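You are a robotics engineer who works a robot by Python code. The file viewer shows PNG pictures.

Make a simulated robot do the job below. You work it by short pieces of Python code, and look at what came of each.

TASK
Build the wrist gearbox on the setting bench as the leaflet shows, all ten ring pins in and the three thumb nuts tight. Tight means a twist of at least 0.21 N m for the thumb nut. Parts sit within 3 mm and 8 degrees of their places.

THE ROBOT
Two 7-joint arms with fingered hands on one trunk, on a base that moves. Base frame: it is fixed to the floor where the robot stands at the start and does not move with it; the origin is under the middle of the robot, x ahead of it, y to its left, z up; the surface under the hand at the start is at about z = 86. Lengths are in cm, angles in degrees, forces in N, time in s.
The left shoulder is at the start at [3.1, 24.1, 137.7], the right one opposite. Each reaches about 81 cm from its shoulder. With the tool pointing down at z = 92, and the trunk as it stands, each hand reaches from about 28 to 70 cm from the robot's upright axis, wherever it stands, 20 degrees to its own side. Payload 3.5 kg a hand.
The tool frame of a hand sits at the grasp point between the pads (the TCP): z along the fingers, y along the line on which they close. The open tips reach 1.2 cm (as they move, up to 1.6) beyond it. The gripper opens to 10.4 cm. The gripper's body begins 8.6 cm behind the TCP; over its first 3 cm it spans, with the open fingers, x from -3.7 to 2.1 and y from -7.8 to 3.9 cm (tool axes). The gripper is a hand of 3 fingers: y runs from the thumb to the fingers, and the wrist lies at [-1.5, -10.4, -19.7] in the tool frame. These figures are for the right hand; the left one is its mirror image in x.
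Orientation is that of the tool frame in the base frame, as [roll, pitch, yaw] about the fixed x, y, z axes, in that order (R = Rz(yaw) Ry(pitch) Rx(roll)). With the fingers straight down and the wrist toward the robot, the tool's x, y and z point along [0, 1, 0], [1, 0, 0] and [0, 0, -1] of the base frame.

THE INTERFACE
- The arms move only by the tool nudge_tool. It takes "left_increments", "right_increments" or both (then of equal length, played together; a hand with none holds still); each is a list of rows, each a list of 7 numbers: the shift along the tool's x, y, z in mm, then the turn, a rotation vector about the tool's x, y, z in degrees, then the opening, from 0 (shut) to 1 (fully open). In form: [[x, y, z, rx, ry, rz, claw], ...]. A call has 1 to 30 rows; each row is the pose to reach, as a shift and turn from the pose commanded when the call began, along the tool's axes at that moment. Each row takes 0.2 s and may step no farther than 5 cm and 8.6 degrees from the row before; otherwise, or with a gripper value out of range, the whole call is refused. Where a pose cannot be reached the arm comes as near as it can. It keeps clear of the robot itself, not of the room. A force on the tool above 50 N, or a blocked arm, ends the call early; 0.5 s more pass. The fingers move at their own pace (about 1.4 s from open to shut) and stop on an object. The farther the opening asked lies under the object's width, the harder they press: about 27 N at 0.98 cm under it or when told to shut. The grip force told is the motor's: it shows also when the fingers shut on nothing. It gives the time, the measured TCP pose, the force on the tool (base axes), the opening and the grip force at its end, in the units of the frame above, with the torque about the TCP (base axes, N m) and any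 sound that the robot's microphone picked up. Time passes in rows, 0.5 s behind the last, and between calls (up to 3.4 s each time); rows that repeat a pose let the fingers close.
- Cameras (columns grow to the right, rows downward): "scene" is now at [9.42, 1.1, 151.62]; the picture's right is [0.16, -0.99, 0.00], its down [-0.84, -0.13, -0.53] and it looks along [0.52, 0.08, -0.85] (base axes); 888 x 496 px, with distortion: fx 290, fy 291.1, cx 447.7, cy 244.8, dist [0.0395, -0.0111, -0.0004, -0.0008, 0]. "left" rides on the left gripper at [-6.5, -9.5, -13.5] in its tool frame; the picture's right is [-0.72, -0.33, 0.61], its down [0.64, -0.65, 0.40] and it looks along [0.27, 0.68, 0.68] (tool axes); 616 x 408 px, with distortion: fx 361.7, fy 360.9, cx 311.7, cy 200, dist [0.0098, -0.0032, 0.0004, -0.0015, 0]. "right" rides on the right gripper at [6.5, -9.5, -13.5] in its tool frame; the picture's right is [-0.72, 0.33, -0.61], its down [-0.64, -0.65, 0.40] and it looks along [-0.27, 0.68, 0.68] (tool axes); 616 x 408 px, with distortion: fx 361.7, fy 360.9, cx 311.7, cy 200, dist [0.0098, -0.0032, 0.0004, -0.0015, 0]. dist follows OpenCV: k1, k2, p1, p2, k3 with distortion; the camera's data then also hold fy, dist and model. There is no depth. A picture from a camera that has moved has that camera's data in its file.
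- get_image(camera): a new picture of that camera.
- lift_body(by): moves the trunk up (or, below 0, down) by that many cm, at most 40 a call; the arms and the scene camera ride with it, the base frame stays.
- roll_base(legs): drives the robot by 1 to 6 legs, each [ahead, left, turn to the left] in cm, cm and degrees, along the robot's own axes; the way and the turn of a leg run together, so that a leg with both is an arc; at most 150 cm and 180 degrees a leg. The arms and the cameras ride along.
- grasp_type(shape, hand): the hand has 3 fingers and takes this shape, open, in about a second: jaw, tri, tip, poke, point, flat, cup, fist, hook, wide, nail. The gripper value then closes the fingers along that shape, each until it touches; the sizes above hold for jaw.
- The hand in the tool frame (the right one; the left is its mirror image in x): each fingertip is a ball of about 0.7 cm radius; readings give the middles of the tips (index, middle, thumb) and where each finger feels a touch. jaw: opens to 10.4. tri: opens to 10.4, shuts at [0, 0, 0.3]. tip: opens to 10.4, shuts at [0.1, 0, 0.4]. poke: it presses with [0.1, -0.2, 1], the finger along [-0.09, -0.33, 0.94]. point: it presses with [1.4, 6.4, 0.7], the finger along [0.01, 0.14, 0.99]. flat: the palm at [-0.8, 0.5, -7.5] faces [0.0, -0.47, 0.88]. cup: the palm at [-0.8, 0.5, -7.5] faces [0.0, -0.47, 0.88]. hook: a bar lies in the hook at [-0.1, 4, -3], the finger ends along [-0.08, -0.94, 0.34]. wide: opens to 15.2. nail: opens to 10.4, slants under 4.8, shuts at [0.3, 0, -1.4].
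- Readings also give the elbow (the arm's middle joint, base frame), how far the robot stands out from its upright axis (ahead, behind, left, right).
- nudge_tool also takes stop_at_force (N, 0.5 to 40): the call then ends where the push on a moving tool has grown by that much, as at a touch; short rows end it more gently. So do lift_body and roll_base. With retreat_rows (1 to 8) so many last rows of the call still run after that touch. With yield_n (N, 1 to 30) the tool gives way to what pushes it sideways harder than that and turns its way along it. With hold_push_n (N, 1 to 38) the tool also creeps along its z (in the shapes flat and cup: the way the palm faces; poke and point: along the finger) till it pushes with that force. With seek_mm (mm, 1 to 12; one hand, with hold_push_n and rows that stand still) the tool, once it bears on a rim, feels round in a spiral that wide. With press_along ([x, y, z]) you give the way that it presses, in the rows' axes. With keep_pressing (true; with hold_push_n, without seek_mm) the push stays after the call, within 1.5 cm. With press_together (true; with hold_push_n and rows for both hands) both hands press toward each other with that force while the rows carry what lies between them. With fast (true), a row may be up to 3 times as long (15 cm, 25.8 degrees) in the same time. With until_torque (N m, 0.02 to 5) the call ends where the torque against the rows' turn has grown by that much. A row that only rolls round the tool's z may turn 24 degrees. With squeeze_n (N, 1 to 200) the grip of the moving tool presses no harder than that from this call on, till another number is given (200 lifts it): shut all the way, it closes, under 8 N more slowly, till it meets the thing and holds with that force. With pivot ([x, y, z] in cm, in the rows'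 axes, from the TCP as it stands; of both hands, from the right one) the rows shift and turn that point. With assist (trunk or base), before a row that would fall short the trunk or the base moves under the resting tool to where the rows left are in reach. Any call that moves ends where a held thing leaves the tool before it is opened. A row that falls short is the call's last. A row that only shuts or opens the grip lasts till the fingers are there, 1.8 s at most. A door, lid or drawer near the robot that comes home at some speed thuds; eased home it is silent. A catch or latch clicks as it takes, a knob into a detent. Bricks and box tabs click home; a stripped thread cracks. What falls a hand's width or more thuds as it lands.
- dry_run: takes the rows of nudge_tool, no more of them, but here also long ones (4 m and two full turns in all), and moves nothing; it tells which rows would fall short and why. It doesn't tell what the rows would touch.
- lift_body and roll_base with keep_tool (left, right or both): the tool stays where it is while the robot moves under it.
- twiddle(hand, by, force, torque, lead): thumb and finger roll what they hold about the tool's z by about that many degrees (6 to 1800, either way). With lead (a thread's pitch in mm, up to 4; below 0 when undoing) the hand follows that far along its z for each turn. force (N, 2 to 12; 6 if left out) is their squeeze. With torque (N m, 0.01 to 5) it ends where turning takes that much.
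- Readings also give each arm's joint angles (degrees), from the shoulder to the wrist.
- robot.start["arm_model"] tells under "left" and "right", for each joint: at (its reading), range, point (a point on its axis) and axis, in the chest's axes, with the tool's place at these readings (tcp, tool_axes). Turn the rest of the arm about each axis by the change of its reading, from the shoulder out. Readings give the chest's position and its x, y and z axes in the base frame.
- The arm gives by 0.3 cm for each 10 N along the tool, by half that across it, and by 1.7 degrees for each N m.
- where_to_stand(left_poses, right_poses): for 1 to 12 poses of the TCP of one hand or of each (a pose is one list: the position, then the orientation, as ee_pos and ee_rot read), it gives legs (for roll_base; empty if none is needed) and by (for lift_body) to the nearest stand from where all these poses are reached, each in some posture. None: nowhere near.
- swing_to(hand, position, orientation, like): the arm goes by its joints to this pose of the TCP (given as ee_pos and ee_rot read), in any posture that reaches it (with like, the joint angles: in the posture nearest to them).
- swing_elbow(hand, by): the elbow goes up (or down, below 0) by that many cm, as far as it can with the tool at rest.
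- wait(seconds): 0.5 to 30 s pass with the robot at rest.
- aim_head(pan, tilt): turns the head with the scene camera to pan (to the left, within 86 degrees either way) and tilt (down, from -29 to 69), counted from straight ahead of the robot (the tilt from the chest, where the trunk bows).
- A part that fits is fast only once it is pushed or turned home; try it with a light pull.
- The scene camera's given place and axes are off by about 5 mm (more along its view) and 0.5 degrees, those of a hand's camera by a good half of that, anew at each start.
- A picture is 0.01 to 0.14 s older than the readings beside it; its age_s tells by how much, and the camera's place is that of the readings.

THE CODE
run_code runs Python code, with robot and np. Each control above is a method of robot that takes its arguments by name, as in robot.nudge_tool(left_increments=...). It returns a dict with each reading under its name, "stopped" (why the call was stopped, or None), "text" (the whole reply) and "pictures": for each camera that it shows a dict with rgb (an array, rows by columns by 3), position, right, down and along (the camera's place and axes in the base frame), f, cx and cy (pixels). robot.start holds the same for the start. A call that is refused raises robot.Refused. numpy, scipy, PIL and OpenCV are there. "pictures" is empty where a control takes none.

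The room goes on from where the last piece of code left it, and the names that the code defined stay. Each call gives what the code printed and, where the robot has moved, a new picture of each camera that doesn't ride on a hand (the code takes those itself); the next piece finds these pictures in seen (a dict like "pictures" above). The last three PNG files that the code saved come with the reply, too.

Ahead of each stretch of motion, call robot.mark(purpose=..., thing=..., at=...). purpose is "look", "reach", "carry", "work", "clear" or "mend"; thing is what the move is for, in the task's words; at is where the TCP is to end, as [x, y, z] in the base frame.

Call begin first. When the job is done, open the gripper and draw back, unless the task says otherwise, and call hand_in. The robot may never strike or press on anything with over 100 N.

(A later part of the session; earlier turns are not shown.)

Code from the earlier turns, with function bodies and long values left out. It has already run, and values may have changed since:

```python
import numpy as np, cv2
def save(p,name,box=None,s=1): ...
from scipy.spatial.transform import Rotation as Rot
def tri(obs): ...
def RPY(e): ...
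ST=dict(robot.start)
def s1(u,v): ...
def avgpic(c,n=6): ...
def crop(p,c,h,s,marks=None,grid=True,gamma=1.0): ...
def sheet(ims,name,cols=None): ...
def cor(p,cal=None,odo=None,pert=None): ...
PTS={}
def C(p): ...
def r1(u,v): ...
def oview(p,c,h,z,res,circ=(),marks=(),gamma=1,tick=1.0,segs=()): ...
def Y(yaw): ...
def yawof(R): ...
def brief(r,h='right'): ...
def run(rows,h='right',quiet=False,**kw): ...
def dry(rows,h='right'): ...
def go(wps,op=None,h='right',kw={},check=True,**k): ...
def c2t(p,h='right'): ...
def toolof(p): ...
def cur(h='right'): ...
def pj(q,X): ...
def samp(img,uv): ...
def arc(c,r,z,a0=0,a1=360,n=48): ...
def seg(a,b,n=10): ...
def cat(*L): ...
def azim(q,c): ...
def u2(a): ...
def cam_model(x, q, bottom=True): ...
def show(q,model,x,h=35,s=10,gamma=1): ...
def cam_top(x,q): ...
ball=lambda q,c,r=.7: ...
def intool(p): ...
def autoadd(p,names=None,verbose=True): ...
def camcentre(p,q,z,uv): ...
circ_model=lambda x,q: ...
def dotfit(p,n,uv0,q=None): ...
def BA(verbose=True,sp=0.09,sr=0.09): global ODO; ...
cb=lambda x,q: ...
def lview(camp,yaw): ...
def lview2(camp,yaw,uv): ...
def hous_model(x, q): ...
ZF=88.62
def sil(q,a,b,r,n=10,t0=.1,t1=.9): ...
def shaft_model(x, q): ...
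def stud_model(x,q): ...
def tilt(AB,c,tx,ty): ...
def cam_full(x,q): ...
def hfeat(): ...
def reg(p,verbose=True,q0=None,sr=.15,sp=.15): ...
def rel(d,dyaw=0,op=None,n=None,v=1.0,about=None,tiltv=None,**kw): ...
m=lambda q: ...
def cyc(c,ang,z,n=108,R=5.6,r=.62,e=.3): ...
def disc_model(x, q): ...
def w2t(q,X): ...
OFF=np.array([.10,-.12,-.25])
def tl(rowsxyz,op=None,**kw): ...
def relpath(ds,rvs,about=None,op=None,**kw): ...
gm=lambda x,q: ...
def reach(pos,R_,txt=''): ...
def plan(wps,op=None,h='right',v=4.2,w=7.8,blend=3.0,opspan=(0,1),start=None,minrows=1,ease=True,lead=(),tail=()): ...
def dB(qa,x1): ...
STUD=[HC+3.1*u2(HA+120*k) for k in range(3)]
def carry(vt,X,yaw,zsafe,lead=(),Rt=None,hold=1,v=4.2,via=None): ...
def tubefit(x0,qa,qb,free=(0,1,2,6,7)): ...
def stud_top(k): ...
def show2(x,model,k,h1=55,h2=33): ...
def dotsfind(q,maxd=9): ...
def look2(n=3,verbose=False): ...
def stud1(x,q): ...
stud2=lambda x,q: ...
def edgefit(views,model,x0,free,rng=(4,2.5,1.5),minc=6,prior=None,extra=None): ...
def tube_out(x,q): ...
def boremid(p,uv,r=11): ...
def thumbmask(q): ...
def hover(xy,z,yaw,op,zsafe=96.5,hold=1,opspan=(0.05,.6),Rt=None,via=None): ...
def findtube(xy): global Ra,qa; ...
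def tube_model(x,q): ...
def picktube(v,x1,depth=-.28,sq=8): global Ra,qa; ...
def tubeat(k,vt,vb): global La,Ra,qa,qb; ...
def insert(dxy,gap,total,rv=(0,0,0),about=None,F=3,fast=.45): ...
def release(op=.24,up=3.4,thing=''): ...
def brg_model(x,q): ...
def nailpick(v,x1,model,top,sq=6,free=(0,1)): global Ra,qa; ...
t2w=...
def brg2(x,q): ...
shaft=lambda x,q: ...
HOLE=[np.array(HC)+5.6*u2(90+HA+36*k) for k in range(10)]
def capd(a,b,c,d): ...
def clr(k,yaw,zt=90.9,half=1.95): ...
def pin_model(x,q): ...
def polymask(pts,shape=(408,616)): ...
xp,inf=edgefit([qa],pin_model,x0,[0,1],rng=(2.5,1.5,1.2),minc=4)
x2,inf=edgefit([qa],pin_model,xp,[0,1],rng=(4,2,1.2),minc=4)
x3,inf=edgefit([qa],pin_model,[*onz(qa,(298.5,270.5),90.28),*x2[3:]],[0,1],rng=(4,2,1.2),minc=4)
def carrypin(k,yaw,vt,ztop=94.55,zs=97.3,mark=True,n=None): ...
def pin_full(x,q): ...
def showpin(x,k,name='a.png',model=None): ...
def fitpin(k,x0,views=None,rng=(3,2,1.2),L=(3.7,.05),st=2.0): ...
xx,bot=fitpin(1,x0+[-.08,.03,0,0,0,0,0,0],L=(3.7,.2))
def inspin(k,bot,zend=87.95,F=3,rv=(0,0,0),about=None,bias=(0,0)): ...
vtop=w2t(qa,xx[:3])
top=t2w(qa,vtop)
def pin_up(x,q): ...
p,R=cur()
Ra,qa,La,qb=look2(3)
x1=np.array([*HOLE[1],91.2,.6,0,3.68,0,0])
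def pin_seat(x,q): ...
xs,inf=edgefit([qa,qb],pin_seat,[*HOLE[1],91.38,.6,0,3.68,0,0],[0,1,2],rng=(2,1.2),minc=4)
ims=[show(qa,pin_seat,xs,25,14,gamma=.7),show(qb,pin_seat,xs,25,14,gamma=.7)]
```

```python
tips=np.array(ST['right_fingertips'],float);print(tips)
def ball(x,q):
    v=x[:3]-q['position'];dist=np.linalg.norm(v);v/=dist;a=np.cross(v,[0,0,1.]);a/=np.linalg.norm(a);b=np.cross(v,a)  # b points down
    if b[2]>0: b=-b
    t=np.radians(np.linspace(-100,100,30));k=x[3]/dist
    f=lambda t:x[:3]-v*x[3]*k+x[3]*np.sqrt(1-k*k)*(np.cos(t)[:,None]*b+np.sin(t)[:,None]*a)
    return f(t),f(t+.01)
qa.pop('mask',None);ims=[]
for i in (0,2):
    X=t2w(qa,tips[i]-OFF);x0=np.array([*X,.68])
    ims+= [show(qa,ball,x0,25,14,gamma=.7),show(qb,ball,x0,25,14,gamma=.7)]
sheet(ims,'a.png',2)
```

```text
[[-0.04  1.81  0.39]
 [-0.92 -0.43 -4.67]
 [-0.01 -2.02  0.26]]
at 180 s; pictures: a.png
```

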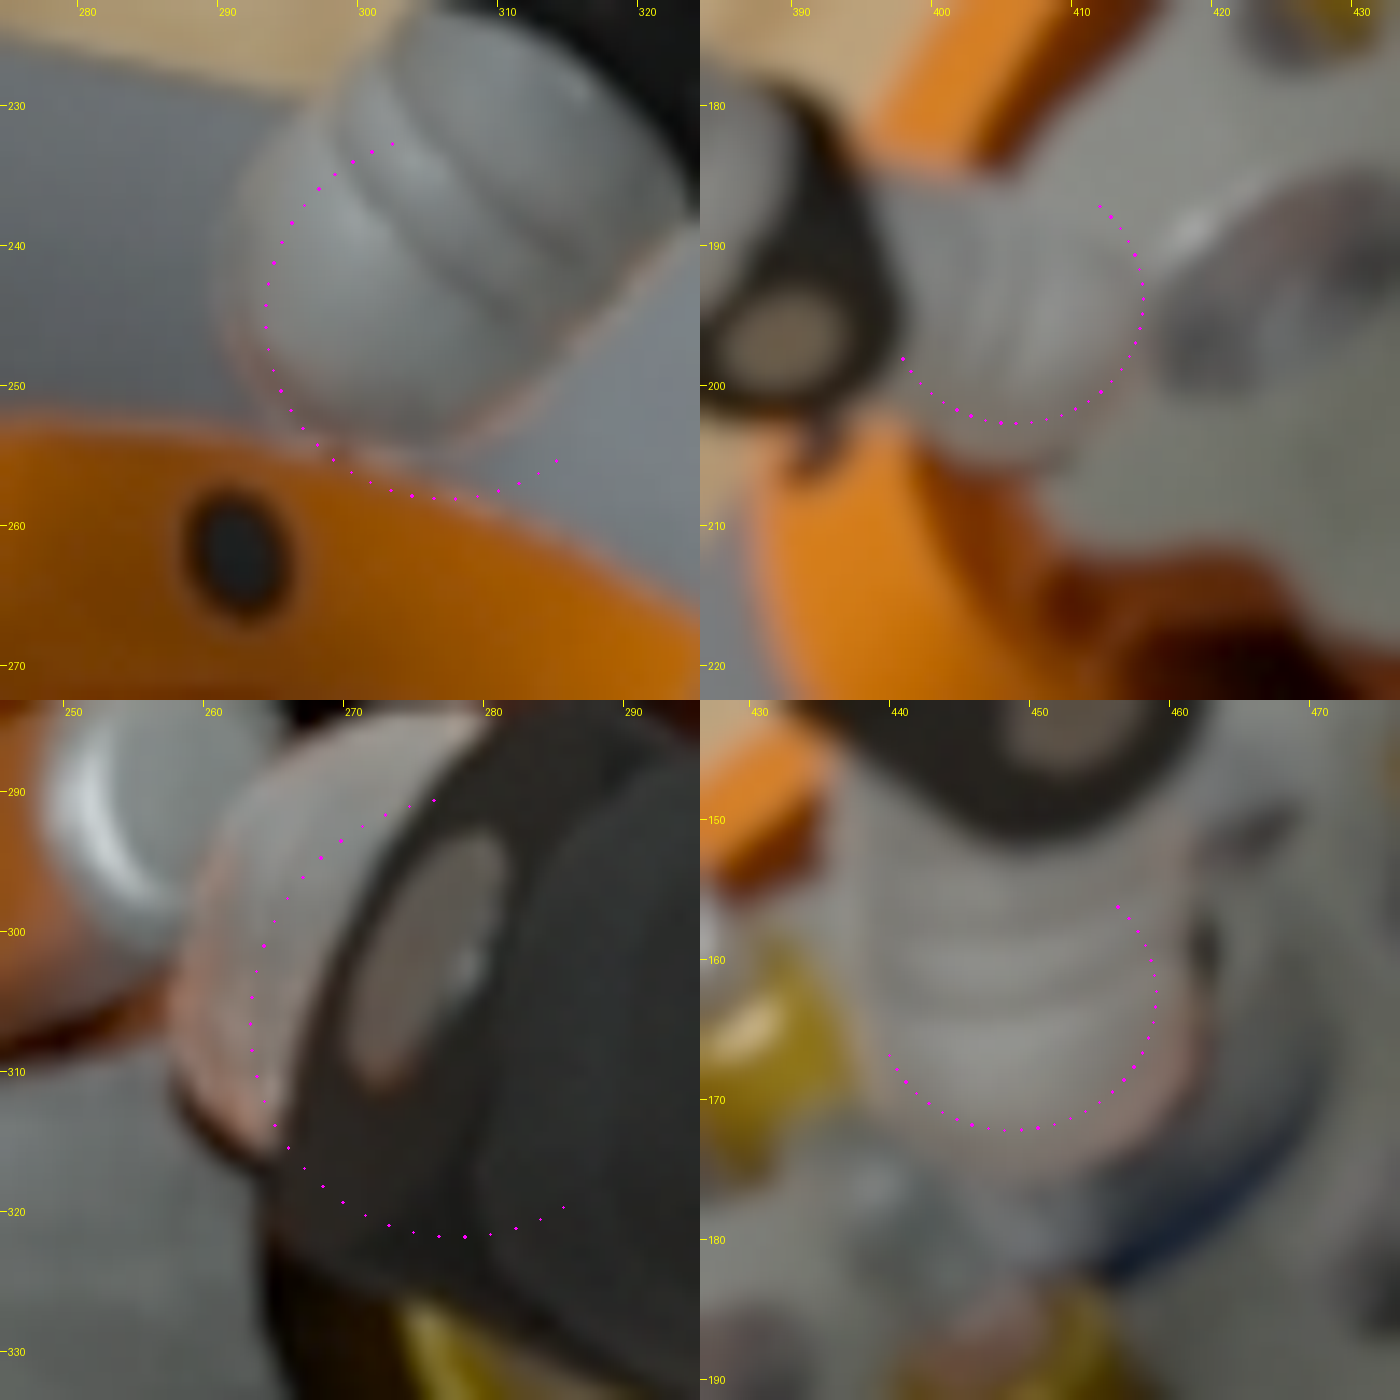

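```python
ims=[]
for i,(ua,ub,r0) in {0:((303,242.5),(405.5,195.7),.68),2:((274,300.5),(450,164),.78)}.items():
    X,e=tri([(qa,ua),(qb,ub)]);x0=np.array([*X,r0])
    if i==2: qa['mask']=polymask([(263,316),(266,300),(272,290),(281,282),(330,275),(330,350),(265,330)])
    x,inf=edgefit([qa,qb],ball,x0,[0,1,2,3],rng=(2,1.2),minc=3);print(i,e,x,inf,'tool',w2t(qa,x[:3])+OFF,'read',tips[i])
    ims+= [show(qa,ball,x,25,14,gamma=.7),show(qb,ball,x,25,14,gamma=.7)]
sheet(ims,'a.png',2)
```

```text
0 [array([ 0.8, -0.4]), array([0.6, 0.2])] [48.65 40.54 94.57  0.76] n=46 inl=0.70 med=0.29 tool [0.09 1.94 0.51] read [-0.04  1.81  0.39]
2 [array([-0.1,  0. ]), array([-0., -0.])] [46.63 37.2  94.85  0.84] n=45 inl=0.78 med=0.28 tool [ 0.16 -1.96  0.25] read [-0.01 -2.02  0.26]
at 180 s; pictures: a.png
```

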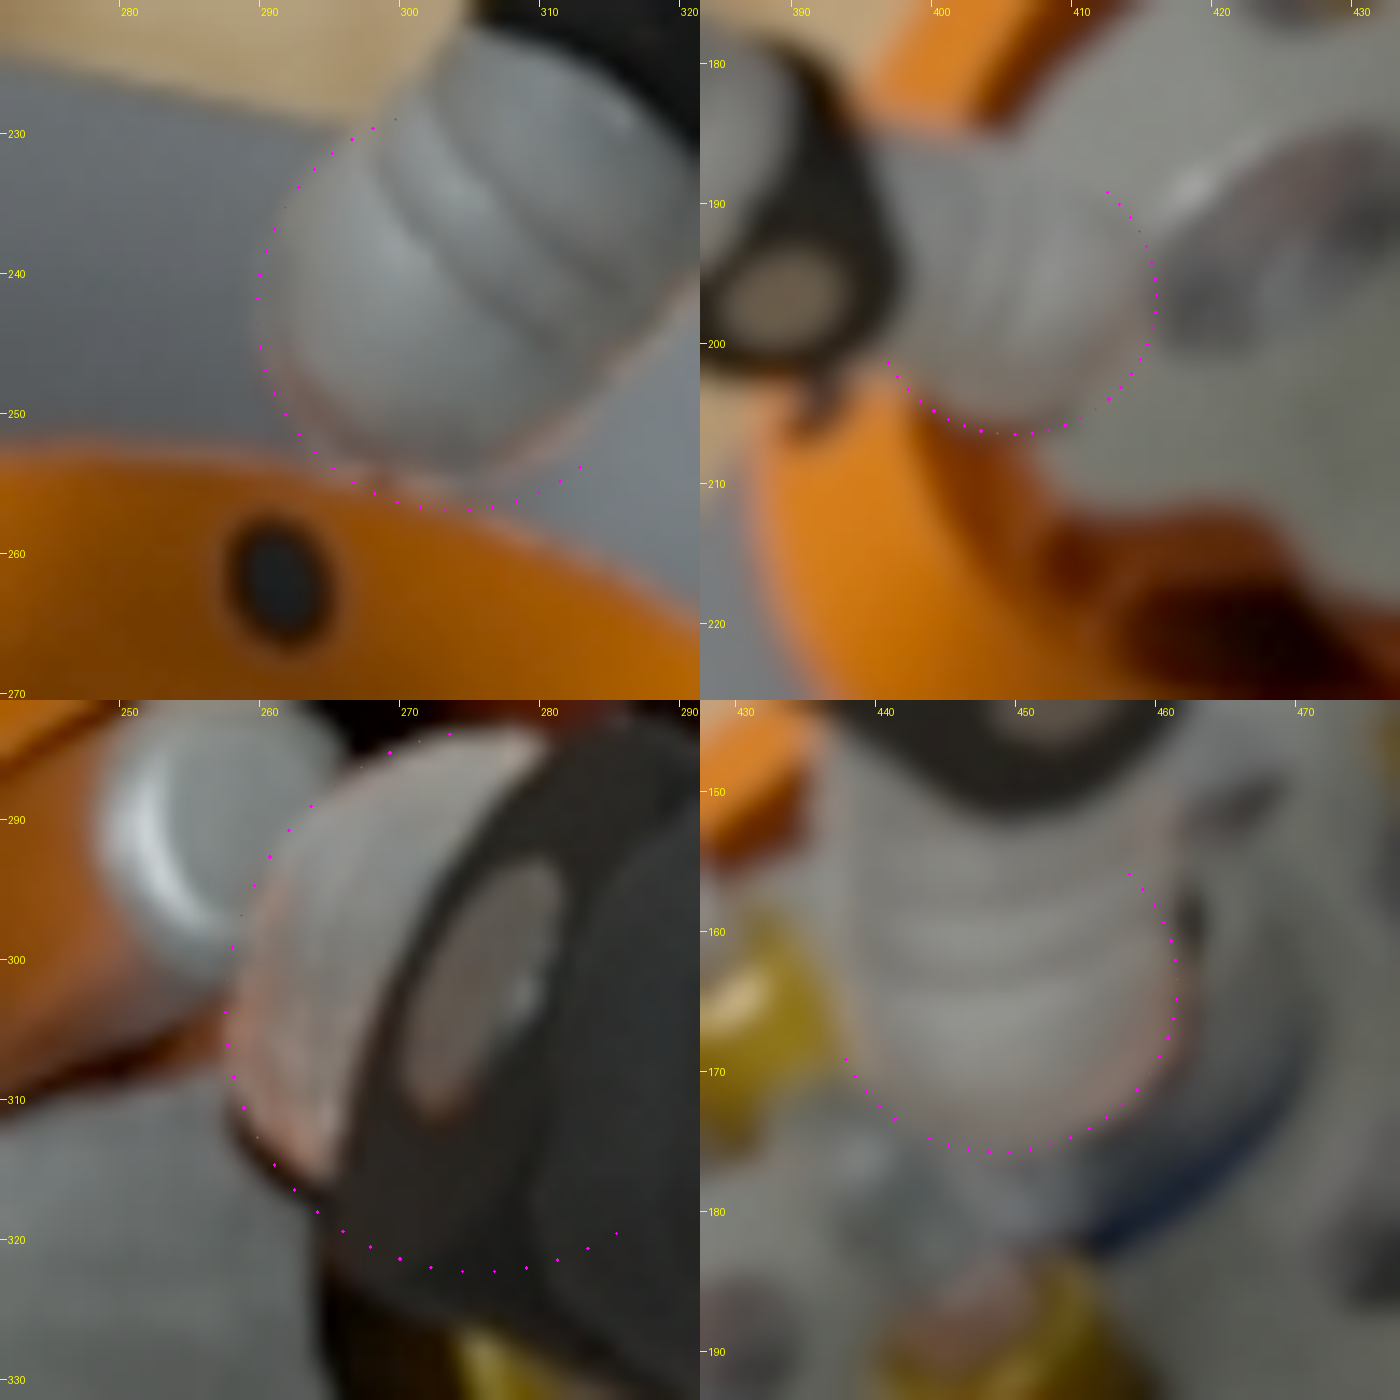

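```python
def clr(k,yaw,placed,zt=91.65,half=1.9):
    R=Y(yaw);p=np.array([*HOLE[k],zt]);m=9
    caps=[((.1,half-.1,.4),(.1,half+1.5,-2.0),.78),((.1,half+1.5,-2.0),(.3,half+2.6,-5),1.0),((.1,-half-.1,.3),(.1,-half-1.5,-2.0),.88),((.1,-half-1.5,-2.0),(.1,-half-2.2,-5),1.1),((-.9,.0,-4.4),(-.9,3.3,-3.7),.8)]
    for a,b,r in caps:
        A=p+R@np.array(a);B=p+R@np.array(b)
        for s in STUD: m=min(m,capd(A,B,np.array([*s[:2],90.3]),np.array([*s[:2],93.0]))-r-.42,capd(A,B,np.array([*s[:2],90.3]),np.array([*s[:2],90.8]))-r-.66)
        for j in placed: m=min(m,capd(A,B,np.array([*HOLE[j],89]),np.array([*HOLE[j],91.2]))-r-.6)
    return m
ys=np.arange(125,206,5)
TAB={(k,a,b):[clr(k,y,[j for j,f in (((k-1)%10,a),((k+1)%10,b)) if f]) for y in ys] for k in range(10) for a in (0,1) for b in (0,1)}
print('       ',*['%4d'%y for y in ys])
for (k,a,b),v in TAB.items():
    if k!=1: print(k,a,b,' ',*['%4.1f'%c for c in v])
print(xp[:2]-PTS['p0'][:2],x2[:2]-PTS['p0'][:2],x3[:2]-PTS['p0'][:2])
```

```text
125  130  135  140  145  150  155  160  165  170  175  180  185  190  195  200  205
0 0 0    0.3  0.1 -0.2 -0.4 -0.7 -0.9 -1.0 -0.9 -0.7 -0.4 -0.2  0.1  0.3  0.5  0.7  0.9  1.0
0 0 1    0.0  0.1 -0.2 -0.4 -0.7 -0.9 -1.0 -0.9 -0.7 -0.4 -0.2  0.1  0.3  0.5  0.7  0.9  1.0
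0 1 0    0.3  0.1 -0.2 -0.4 -0.7 -0.9 -1.0 -0.9 -0.7 -0.4 -0.2  0.1  0.3  0.5  0.7  0.9  1.0
0 1 1    0.0  0.1 -0.2 -0.4 -0.7 -0.9 -1.0 -0.9 -0.7 -0.4 -0.2  0.1  0.3  0.5  0.7  0.9  1.0
2 0 0    0.2  0.4  0.7  1.0  1.3  1.6  1.7  1.9  2.1  2.2  2.4  2.5  2.3  2.0  1.8  1.6  1.3
2 0 1    0.2  0.4  0.7  1.0  0.8  0.6  0.4  0.3  0.1  0.0 -0.1 -0.1 -0.2 -0.1 -0.0  0.1  0.2
2 1 0    0.2  0.2  0.1  0.0  0.0  0.1  0.2  0.3  0.4  0.6  0.7  0.9  1.1  1.2  1.4  1.6  1.3
2 1 1    0.2  0.2  0.1  0.0  0.0  0.1  0.2  0.3  0.1  0.0 -0.1 -0.1 -0.2 -0.1 -0.0  0.1  0.2
3 0 0    1.3  1.2  1.1  1.1  1.1  1.2  1.4  1.6  1.8  2.0  2.3  2.5  2.4  2.2  2.0  1.9  1.7
3 0 1    1.3  1.2  1.1  1.1  1.1  1.2  1.4  1.5  1.4  1.2  1.0  0.8  0.6  0.5  0.3  0.2  0.0
3 1 0    1.3  1.2  1.1  0.9  0.7  0.6  0.4  0.3  0.2  0.1  0.0  0.0  0.1  0.1  0.2  0.4  0.5
3 1 1    1.3  1.2  1.1  0.9  0.7  0.6  0.4  0.3  0.2  0.1  0.0  0.0  0.1  0.1  0.2  0.2  0.0
4 0 0   -0.7 -1.0 -1.1 -1.0 -0.8 -0.6 -0.3 -0.2 -0.0  0.1  0.3  0.4  0.6  0.7  0.9  1.0  1.2
4 0 1   -0.7 -1.0 -1.1 -1.0 -0.8 -0.6 -0.3 -0.2 -0.0  0.1  0.3  0.4  0.6  0.7  0.9  1.0  1.2
4 1 0   -0.7 -1.0 -1.1 -1.0 -0.8 -0.6 -0.3 -0.2 -0.0  0.1  0.3  0.4  0.6  0.5  0.3  0.2  0.1
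4 1 1   -0.7 -1.0 -1.1 -1.0 -0.8 -0.6 -0.3 -0.2 -0.0  0.1  0.3  0.4  0.6  0.5  0.3  0.2  0.1
5 0 0    2.1  1.9  1.8  1.6  1.5  1.3  1.2  1.0  0.9  0.7  0.5  0.3  0.0 -0.2 -0.5 -0.7 -0.9
5 0 1    0.3  0.4  0.6  0.7  0.9  1.1  1.2  1.0  0.9  0.7  0.5  0.3  0.0 -0.2 -0.5 -0.7 -0.9
5 1 0    1.2  1.3  1.5  1.6  1.5  1.3  1.2  1.0  0.9  0.7  0.5  0.3  0.0 -0.2 -0.5 -0.7 -0.9
5 1 1    0.3  0.4  0.6  0.7  0.9  1.1  1.2  1.0  0.9  0.7  0.5  0.3  0.0 -0.2 -0.5 -0.7 -0.9
6 0 0    2.4  2.2  2.0  1.7  1.4  1.1  0.8  0.6  0.3  0.1 -0.0 -0.1 -0.1  0.0  0.2  0.4  0.6
6 0 1    0.3  0.2  0.1  0.0  0.0  0.1  0.2  0.3  0.3  0.1 -0.0 -0.1 -0.1  0.0  0.2  0.4  0.6
6 1 0    0.0  0.1  0.3  0.4  0.6  0.8  0.8  0.6  0.3  0.1 -0.0 -0.1 -0.1  0.0  0.2  0.4  0.6
6 1 1    0.0  0.1  0.1  0.0  0.0  0.1  0.2  0.3  0.3  0.1 -0.0 -0.1 -0.1  0.0  0.2  0.4  0.6
7 0 0    1.3  1.5  1.6  1.8  1.8  1.7  1.5  1.4  1.2  1.1  0.9  0.8  0.6  0.5  0.3  0.2  0.0
7 0 1    1.3  1.2  1.1  0.9  0.7  0.6  0.4  0.3  0.2  0.1  0.0  0.0  0.1  0.1  0.2  0.2  0.0
7 1 0    0.2  0.1 -0.0 -0.1 -0.1 -0.1 -0.1 -0.0  0.1  0.2  0.4  0.6  0.6  0.5  0.3  0.2  0.0
7 1 1    0.2  0.1 -0.0 -0.1 -0.1 -0.1 -0.1 -0.0  0.1  0.1  0.0  0.0  0.1  0.1  0.2  0.2  0.0
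8 0 0   -1.0 -1.2 -1.1 -0.9 -0.6 -0.4 -0.2 -0.0  0.1  0.3  0.5  0.6  0.8  1.0  1.1  1.3  1.5
8 0 1   -1.0 -1.2 -1.1 -0.9 -0.6 -0.4 -0.2 -0.0  0.1  0.3  0.5  0.6  0.6  0.5  0.3  0.2  0.1
8 1 0   -1.0 -1.2 -1.1 -0.9 -0.6 -0.4 -0.2 -0.0  0.1  0.0 -0.1 -0.1 -0.2 -0.1 -0.0  0.1  0.2
8 1 1   -1.0 -1.2 -1.1 -0.9 -0.6 -0.4 -0.2 -0.0  0.1  0.0 -0.1 -0.1 -0.2 -0.1 -0.0  0.1  0.1
9 0 0    0.6  0.7  0.9  1.2  1.2  0.9  0.6  0.4  0.2 -0.0 -0.2 -0.2 -0.2 -0.1  0.1  0.4  0.6
9 0 1    0.6  0.7  0.9  1.2  1.2  0.9  0.6  0.4  0.2 -0.0 -0.2 -0.2 -0.2 -0.1  0.1  0.4  0.6
9 1 0    0.6  0.7  0.9  1.2  1.2  0.9  0.6  0.4  0.2 -0.0 -0.2 -0.2 -0.2 -0.1  0.1  0.2  0.0
9 1 1    0.6  0.7  0.9  1.2  1.2  0.9  0.6  0.4  0.2 -0.0 -0.2 -0.2 -0.2 -0.1  0.1  0.2  0.0
[ 0.06 -0.16] [0.14 0.09] [-0.09 -0.15]
at 180 s; pictures: none, as the robot has not moved
```

```python
PTS['p8']=np.array([48.07,-25.75,90.28])
THO=polymask([(254,300),(258,291),(268,285),(282,283),(292,287),(330,280),(330,350),(260,330)])
def coarse(q,model,x0,span=.5,step=.04,dims=(0,1)):
    img=cv2.GaussianBlur(np.sqrt(q['rgb'].astype(np.float32))*16,(0,0),.8);gx=cv2.Sobel(img,cv2.CV_32F,1,0)/8;gy=cv2.Sobel(img,cv2.CV_32F,0,1)/8
    best=(-1,None)
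    for a_ in np.arange(-span,span+1e-6,step):
        for b_ in np.arange(-span,span+1e-6,step):
            x=np.array(x0,float);x[dims[0]]+=a_;x[dims[1]]+=b_
            A,B=model(x,q);a=pj(q,A);t=pj(q,B)-a;t/=np.linalg.norm(t,axis=1)[:,None]
            u=np.clip(np.round(a[:,0]).astype(int),0,615);v=np.clip(np.round(a[:,1]).astype(int),0,407)
            g=np.linalg.norm(gx[v,u]*-t[:,1:2]+gy[v,u]*t[:,0:1],axis=1)
            if 'mask' in q: g=np.where(q['mask'][v,u],3.0,g)
            s=np.minimum(g,14).sum()
            if s>best[0]: best=(s,x)
    return best[1]
def pin_pick(x,q):
    c=x[:2];a=azim(q,c);ch=.11
    return cat(arc(c,x[3]-ch*.45,x[2]-ch*.55,a+100,a+260,18),sil(q,[*c,x[2]],[*c,x[2]-x[5]],x[3],12,.06,.9))
VP=np.array([.21,-.12,-.22])
def regpose(q):
    o=t2w(q,np.zeros(3));return o,np.array([t2w(q,e)-o for e in np.eye(3)]).T
def reachpin(name,yaw,n,start=None):
    global Ra,qa
    P=PTS[name]+[.04,-.07,0];Rt=Y(yaw);tg=P-Rt@(VP-OFF)
    p,R=start or cur();d=tg[:2]-p[:2];d/=np.linalg.norm(d);dy=((yaw-yawof(R)+180)%360-180)
    wp=[((*(p[:2]+d*6),max(p[2]+.4,95.6)),RPY([0,0,dy*.15])@R),((*(tg[:2]-d*4),95.0),RPY([0,0,-dy*.08])@Rt),((*tg[:2],tg[2]+3.0),Rt),(tg,Rt)]
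    rows=plan(wp,op=.26,opspan=(0,.5),tail=(2.4,1.5,.9,.4),blend=2.0,start=(p,R));rows+=[rows[-1]]
    t=robot.dry_run(right_increments=rows)['text']
    if 'would fall short' in t: print('NOT RUN',t);return None
    robot.mark(purpose="reach",thing="ring pin %d"%n,at=[float(a) for a in tg])
    r=run(rows)
    return seepin(P)
def seepin(P):
    global Ra,qa
    Ra=avgpic('right',3);qa=cor(Ra);qa['mask']=THO
    x0=coarse(qa,pin_pick,[*P,.6,0,2.6,0,0]);x,inf=edgefit([qa],pin_pick,x0,[0,1],rng=(1.5,1.2),minc=4)
    zs=[w2t(cor(robot.get_image(camera='right')['pictures']['right']|{'cam':'right'}),x[:3])[2] for i in range(0)]
    v=w2t(qa,x[:3])+OFF;print('pin',x[:3],inf,'tool',v,'corr',v-VP)
    show(qa,pin_pick,x,45,9,gamma=.7).save('a.png');return x,v,inf
res=reachpin('p1',175,2,start=regpose(qa))
```

```text
t 182.7 pos [47.47, 7.77, 90.47] rot [-180.0, 0.5, 175.0] F [0.3, -0.7, -0.4] T [0.01, 0.03, 0.02] w 2.61 grip 0.0 
  tips [[-0.08, 1.99, 0.44], [-0.92, -0.43, -4.67], [0.03, -2.02, 0.36]] q [2.1, 65.0, -39.4, 108.1, 70.9, -31.6, -32.6]  
  | right joints allow a turn about the tool's z of: [120.0, -210.0]
pin [47.53  7.74 90.28] n=33 inl=0.91 med=0.29 tool [ 0.08 -0.09 -0.05] corr [-0.13  0.03  0.17]
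at 183 s; pictures: scene, a.png
```

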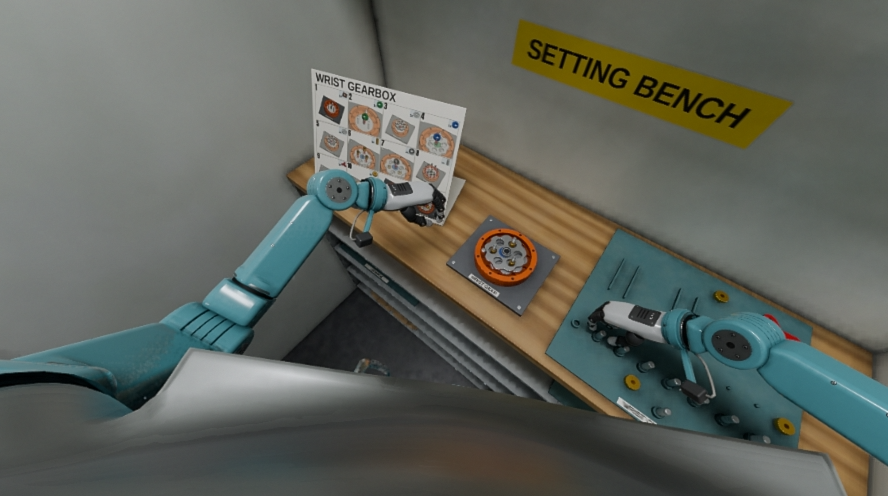

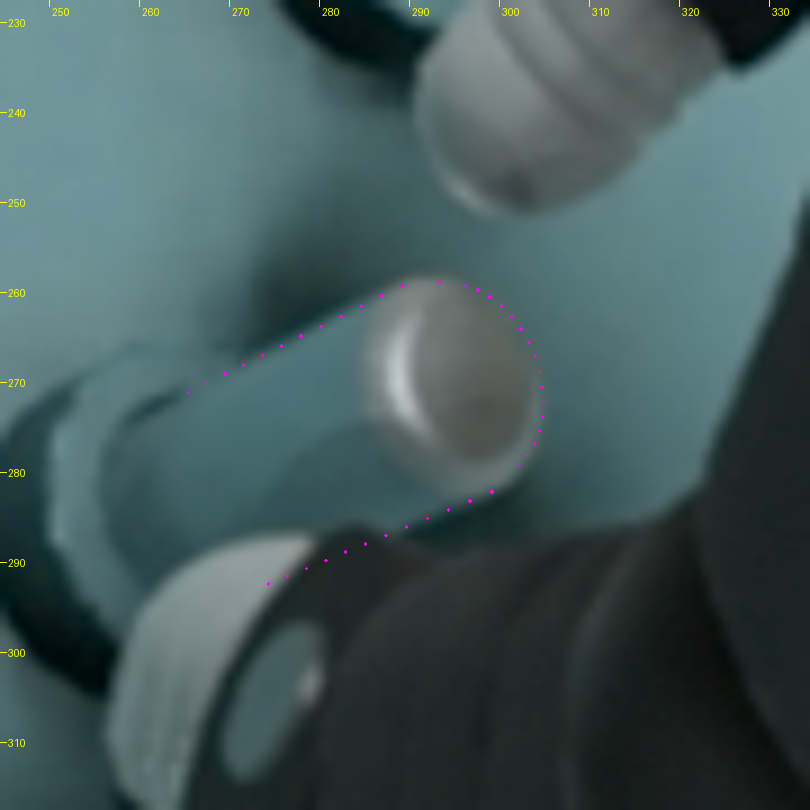

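```python
def closepin(v,sq=6):
    global Ra,qa
    c=v-VP;c=c-np.array([-.48,.70,1.0])*c[2]*.4
    r=run([[*map(float,c*10),0,0,0,.19],[*map(float,c*10),0,0,0,0.0]],squeeze_n=sq,quiet=True)
    tp=np.array(r['right_fingertips'],float);tc=r.get('right_touch');print('t',r['time'],'w',r['right_width'],'grip',r['right_finger_force'],'F',r['right_ft_force'],'tips',tp[0],tp[2],'touch',tc)
    Ra=avgpic('right',2);qa=cor(Ra)
    return r
r=closepin(res[1])
xh=np.array([*t2w(qa,VP-OFF),.6,0,2.6,0,0]);show(qa,pin_pick,xh,45,9,gamma=.7).save('a.png');print(type(r['right_touch']))
```

```text
t 184.3 w 0.74 grip 6.3 F [-0.7, -0.5, 0.9] tips [0.16 1.   0.37] [ 0.01 -1.21  0.27] touch [[0.03, 0.52, 0.42], None, [-0.03, -0.68, 0.35]]
<class 'list'>
at 184 s; pictures: scene, a.png
```

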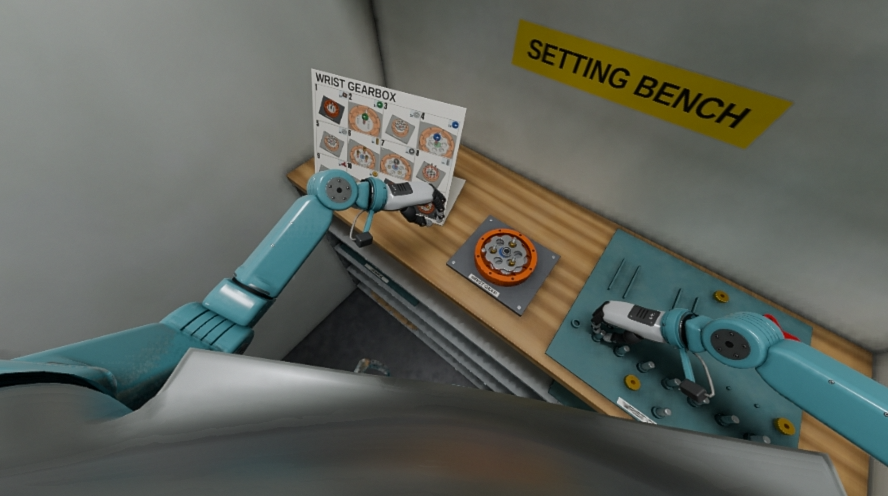

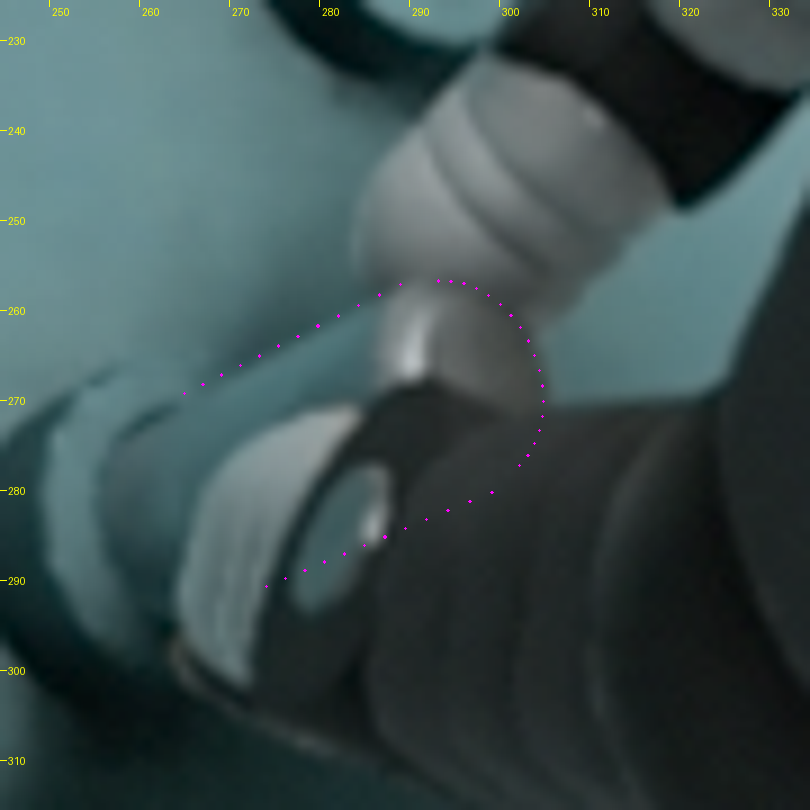

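```python
THM=polymask([(261,296),(263,282),(268,273),(277,269),(286,267),(292,266),(300,269),(330,267),(330,350),(290,320),(268,306)])
def measpin(k):
    global Ra,qa,La,qb,vtop
    Ra,qa,La,qb=look2(3);qa['mask']=THM
    top=t2w(qa,VP-OFF);bt=t2w(qa,VP-OFF+[0,0,3.65]);ax=(top-bt)/3.65
    x0=np.array([*top,.6,0,3.65,-np.degrees(ax[1]),np.degrees(ax[0])])
    x,inf=edgefit([qa,qb],pin_full,x0,[0,1,2,6,7],rng=(3,2,1.2),minc=4,prior={6:(x0[6],2),7:(x0[7],2)},extra=lambda x:(w2t(qa,x[:3])+OFF-VP)/np.array([.15,.06,.15]))
    T=Rot.from_rotvec(np.radians([x[6],x[7],0])).as_matrix();bot=x[:3]+T@[0,0,-x[5]]
    print(x,inf,'bottom',bot,'off',bot[:2]-HOLE[k],'| tool top',w2t(qa,x[:3])+OFF,'bot',w2t(qa,bot)+OFF)
    vtop=w2t(qa,x[:3]);showpin(x,k);return x,bot
r=carrypin(0,203,VP-OFF,ztop=94.5,n=2)
if r: xx,bot=measpin(0)
```

```text
t 187.4 pos [51.28, 39.66, 94.67] rot [179.9, -0.2, -157.0] F [0.9, 0.1, -0.4] T [0.02, 0.05, 0.01] w 0.54 grip 5.9 
  tips [[0.16, 1.0, 0.37], [-0.89, -0.35, -5.86], [0.01, -1.21, 0.27]] q [50.5, 9.0, -52.0, 52.5, 73.1, -63.0, -59.8]  
  | right_touch: [[0.08, 0.51, 0.42], -, [-0.06, -0.67, 0.42]]
  | right joints allow a turn about the tool's z of: [130.0, -20.0]
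[51.45 39.84 94.41  0.6   0.    3.65 -2.41 -0.32] n=92 inl=0.72 med=0.29 bottom [51.47 39.69 90.76] off [ 0.43 -0.05] | tool top [ 0.1  -0.06 -0.13] bot [ 0.12 -0.22  3.52]
at 187 s; pictures: scene, a.png
```

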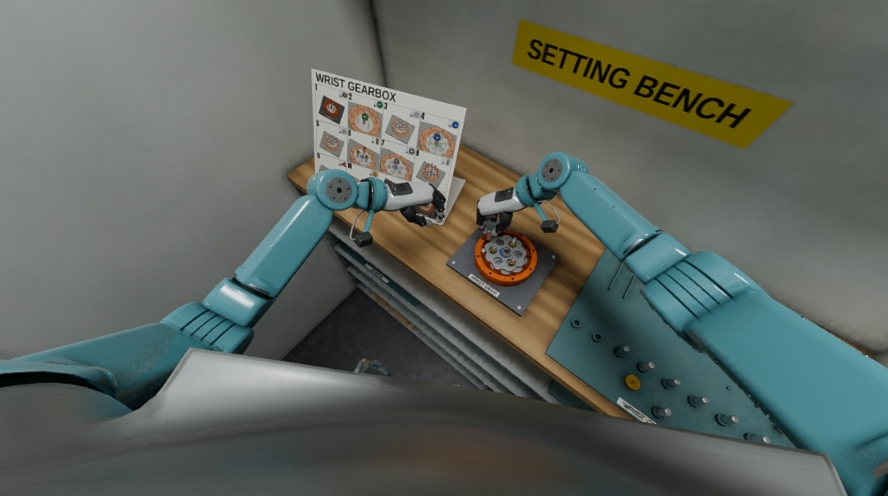

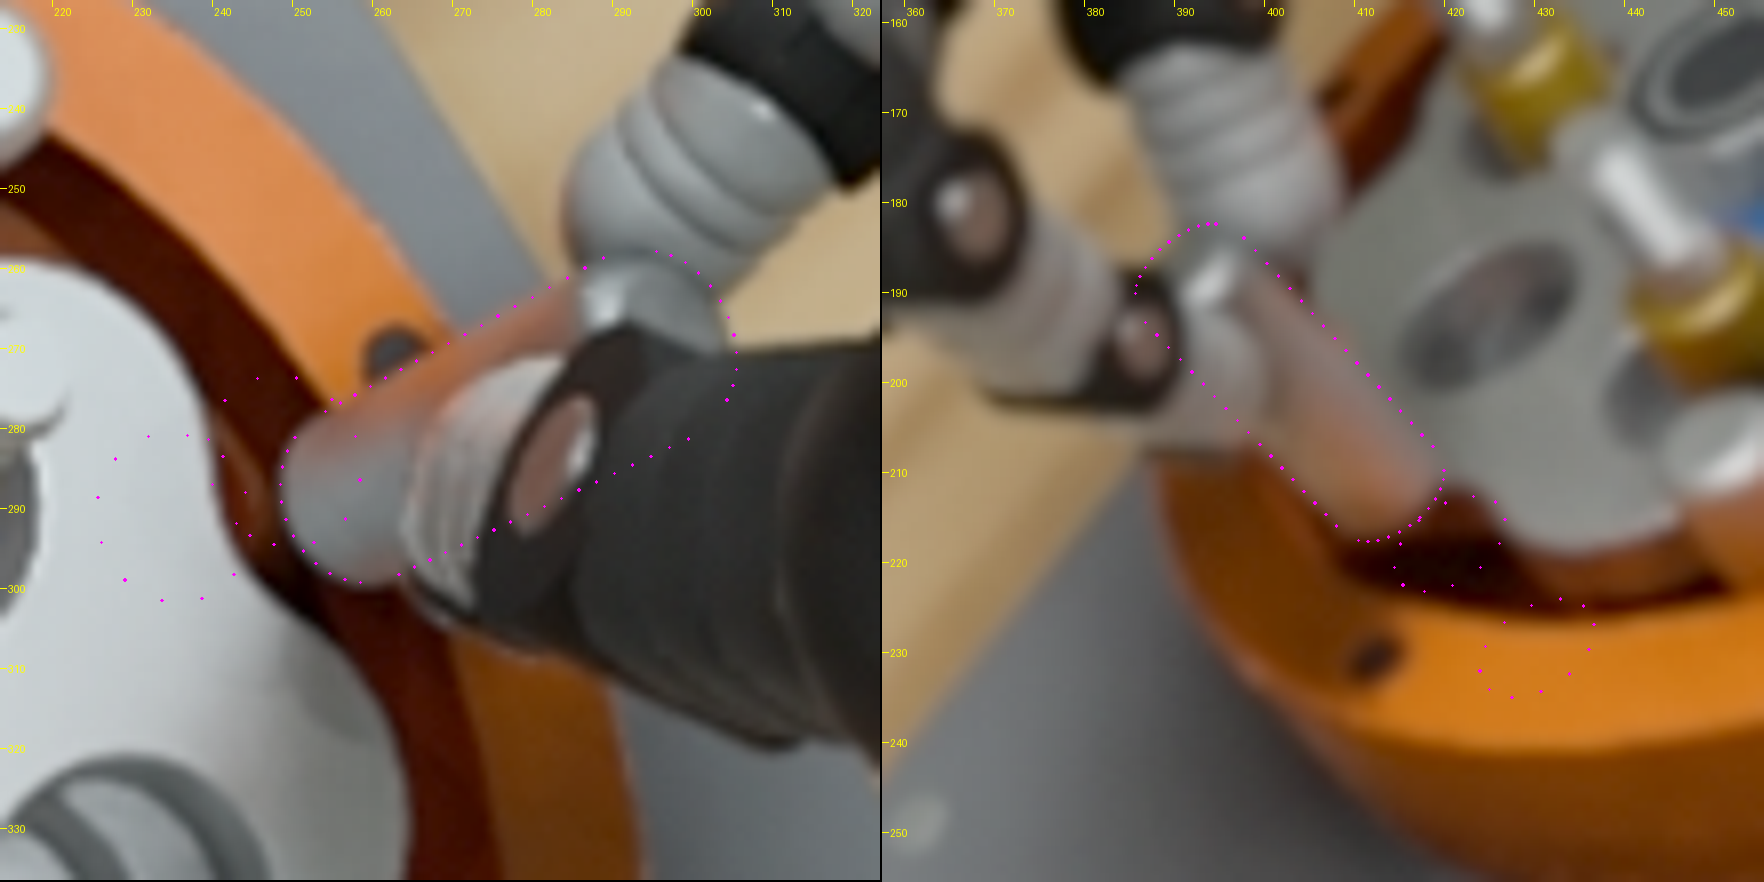

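```python
p,R=regpose(qa);rv=np.array([-xx[6],-xx[7],0])*.75;ab=bot-p;dxy=HOLE[0]-bot[:2]
r=relpath([[*(dxy*.7),-.15],[*dxy,-.32]],[rv*.7,rv],ab)
xx,bot=measpin(0)
```

```text
t 188.3 pos [50.69, 39.75, 94.38] rot [178.0, 0.5, -157.1] F [0.2, 0.5, 0.0] T [-0.04, 0.0, -0.02] w 0.54 grip 5.8 
  tips [[0.16, 1.0, 0.37], [-0.89, -0.35, -5.86], [0.01, -1.21, 0.27]] q [48.7, 10.0, -51.4, 54.9, 73.4, -61.7, -60.3]  
  | right_touch: [[0.05, 0.44, 0.42], -, [0.02, -0.71, 0.41]]
  | right joints allow a turn about the tool's z of: [120.0, -20.0]
[50.93 39.72 94.12  0.6   0.    3.65  1.93 -0.38] n=85 inl=0.58 med=0.36 bottom [50.95 39.84 90.47] off [-0.09  0.09] | tool top [ 0.16 -0.18 -0.11] bot [ 0.11 -0.2   3.54]
at 188 s; pictures: scene, a.png
```

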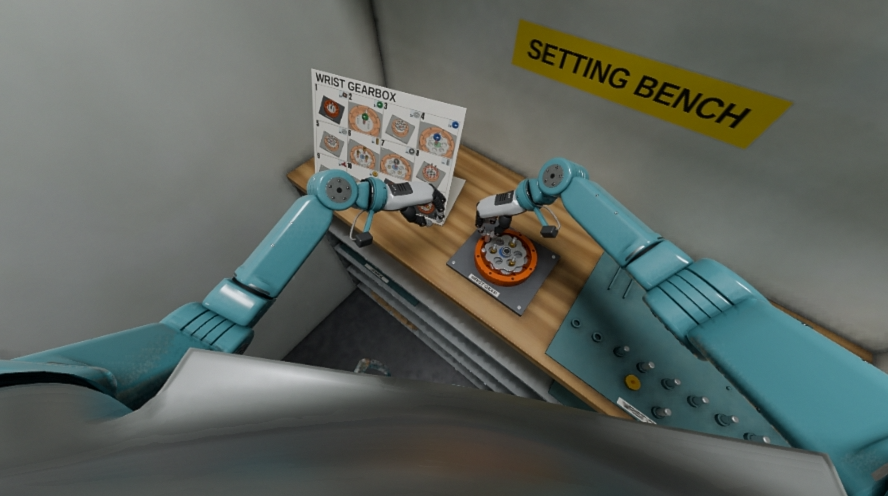

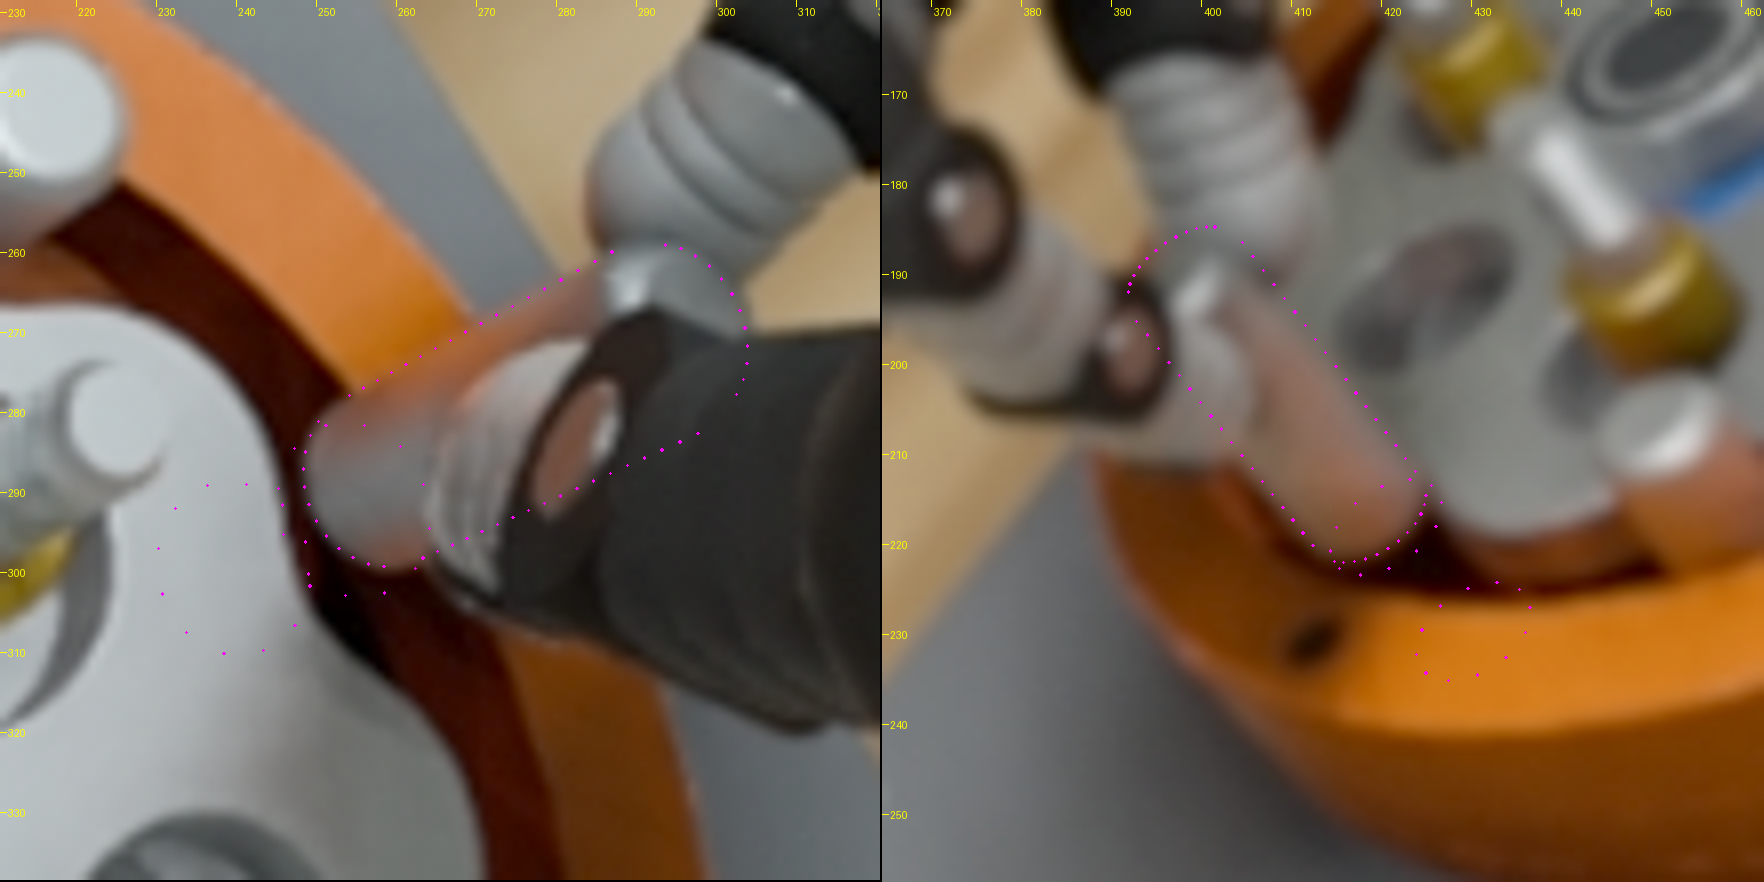

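```python
def inspin(k,bot,zend=88.2,F=3,rv=(0,0,0),about=None,gain=1.0,bias=(0,0)):
    dxy=(HOLE[k]-bot[:2])*gain+np.array(bias);z0=bot[2]
    zs=[z for z in (90.62,90.35,89.95,89.5,89.05,88.7,88.42,zend) if z<z0-.05]
    return relpath([[*dxy,z-z0] for z in zs],[rv]*len(zs),about,stop_at_force=F)
def relpin(k,n):
    global Ra,qa,La,qb
    p,R=cur();robot.mark(purpose="clear",thing="ring pin %d"%n,at=[float(p[0]),float(p[1]),float(p[2]+3.4)])
    r=relpath([[0,0,0],[0,0,0.1],[0,0,.7],[0,0,2.1],[0,0,3.4]],[[0,0,0]]*5,op=.21,quiet=True)
    Ra,qa,La,qb=look2(2)
    qa['mask']=polymask([(256,300),(260,290),(268,283),(280,279),(330,275),(330,350),(265,330)])
    xs,inf=edgefit([qa,qb],pin_seat,[*HOLE[k],91.5,.6,0,3.68,0,0],[0,1,2],rng=(2,1.2),minc=4);print('seated?',xs[:3],inf,xs[:2]-HOLE[k])
    x1=np.array([*HOLE[k],91.5,.6,0,3.68,0,0])
    sheet([show(qa,pin_seat,x1,35,10,gamma=.7),show(qb,pin_seat,x1,35,10,gamma=.7)],'b.png')
r=inspin(0,bot,gain=.8)
if not r['stopped']: relpin(0,2)
else: xx,bot=measpin(0)
```

```text
t 190.2 pos [50.74, 39.41, 91.98] rot [178.0, 0.3, -157.0] F [-1.1, -0.4, 0.5] T [0.01, 0.02, 0.0] w 0.48 grip 3.2 
  tips [[0.15, 0.45, 0.3], [-0.89, -0.35, -5.86], [0.1, -0.8, 0.2]] q [48.0, 8.0, -50.9, 49.0, 74.2, -59.6, -65.2]  
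  | right_touch: [-, -, [-0.2, -0.36, 0.31]]
  | right joints allow a turn about the tool's z of: [120.0, -10.0]
seated? [51.08 39.77 91.62] n=47 inl=0.62 med=0.31 [0.03 0.02]
at 192 s; pictures: scene, b.png
```

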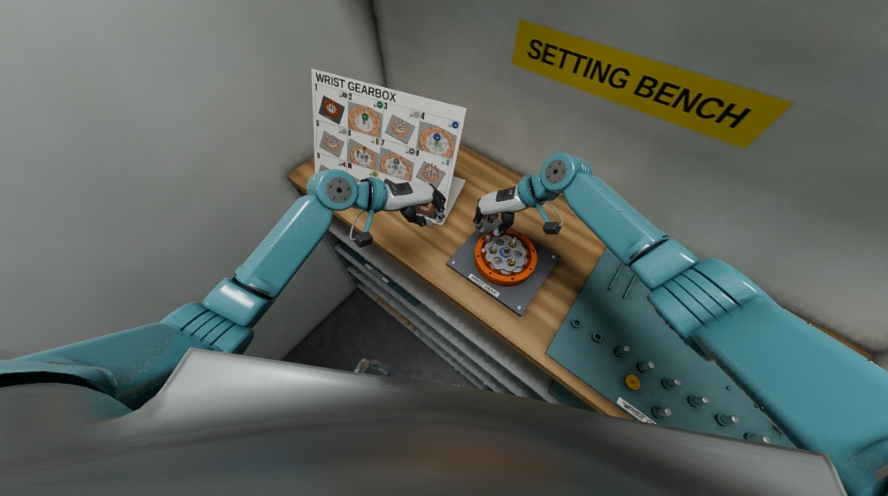

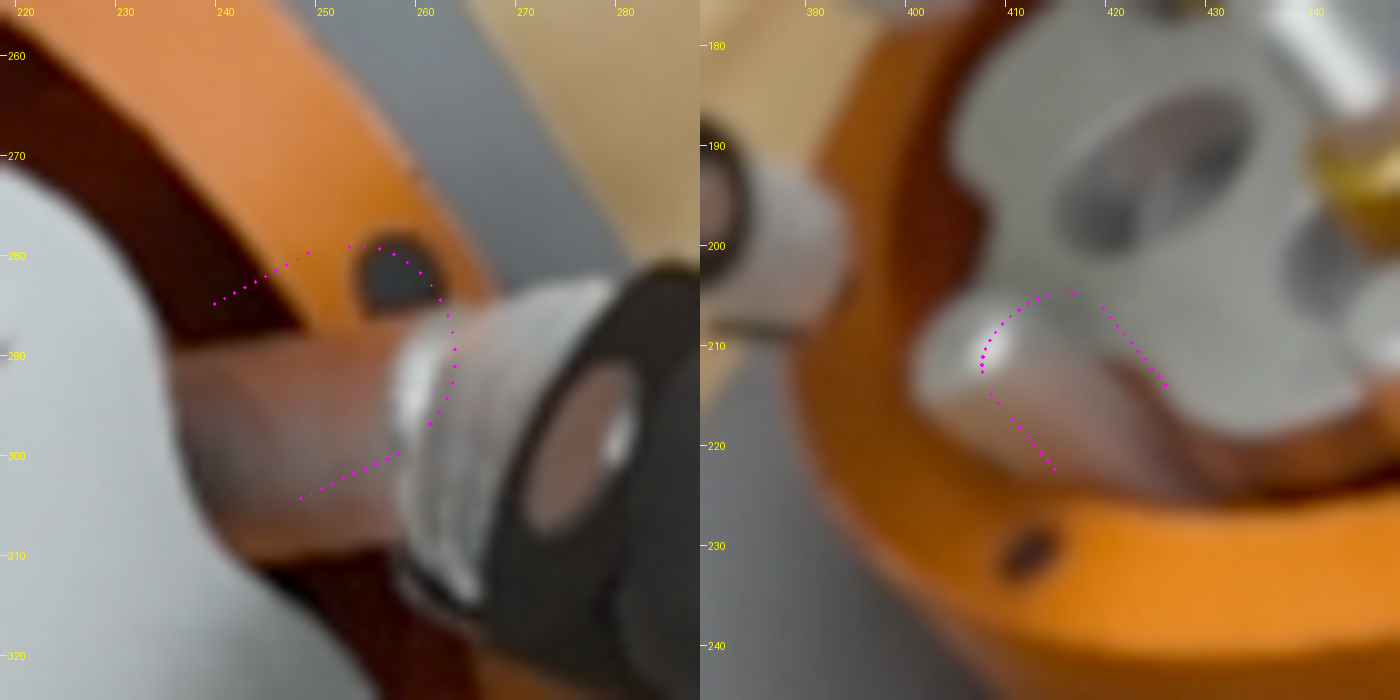

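```python
Ra,qa,La,qb=look2(4)
qa['mask']=polymask([(256,300),(260,290),(268,283),(280,279),(330,275),(330,350),(265,330)])
X,e=tri([(qa,(267,296)),(qb,(406.5,210))]);print(X,e)
def pin_lean(x,q):
    T=Rot.from_rotvec(np.radians([x[6],x[7],0])).as_matrix();ax=T[:,2];top=x[:3];Lv=(top[2]-90.1)/ax[2]
    qq={'position':T.T@(q['position']-top)};a=azim(qq,(0,0));ch=.11
    A,B=arc((0,0),x[3]-ch*.45,-ch*.55,a+100,a+260,16)
    return cat((A@T.T+top,B@T.T+top),sil(q,top,top-ax*Lv,x[3],14,.12,1.0))
x0=np.array([*X,.6,0,3.65,0,11])
xl,inf=edgefit([qa,qb],pin_lean,x0,[0,1,2,6,7],rng=(3,2,1.2),minc=3);T=Rot.from_rotvec(np.radians([xl[6],xl[7],0])).as_matrix();bot=xl[:3]-T[:,2]*3.65
print(xl,inf,'top off',xl[:2]-HOLE[0],'bot',bot,bot[:2]-HOLE[0])
sheet([show(qa,pin_lean,xl,35,12,gamma=.7),show(qb,pin_lean,xl,35,12,gamma=.7)],'a.png');save(La,'b.png',box=(330,90,590,280),s=5)
```

```text
[51.7  40.02 91.54] [array([-0.9, -0.1]), array([-0.6,  0. ])]
[51.76 40.14 91.71  0.6   0.    3.65 -9.22 12.25] n=64 inl=0.77 med=0.24 top off [0.72 0.4 ] bot [50.99 39.56 88.19] [-0.05 -0.18]
at 192 s; pictures: a.png, b.png
```

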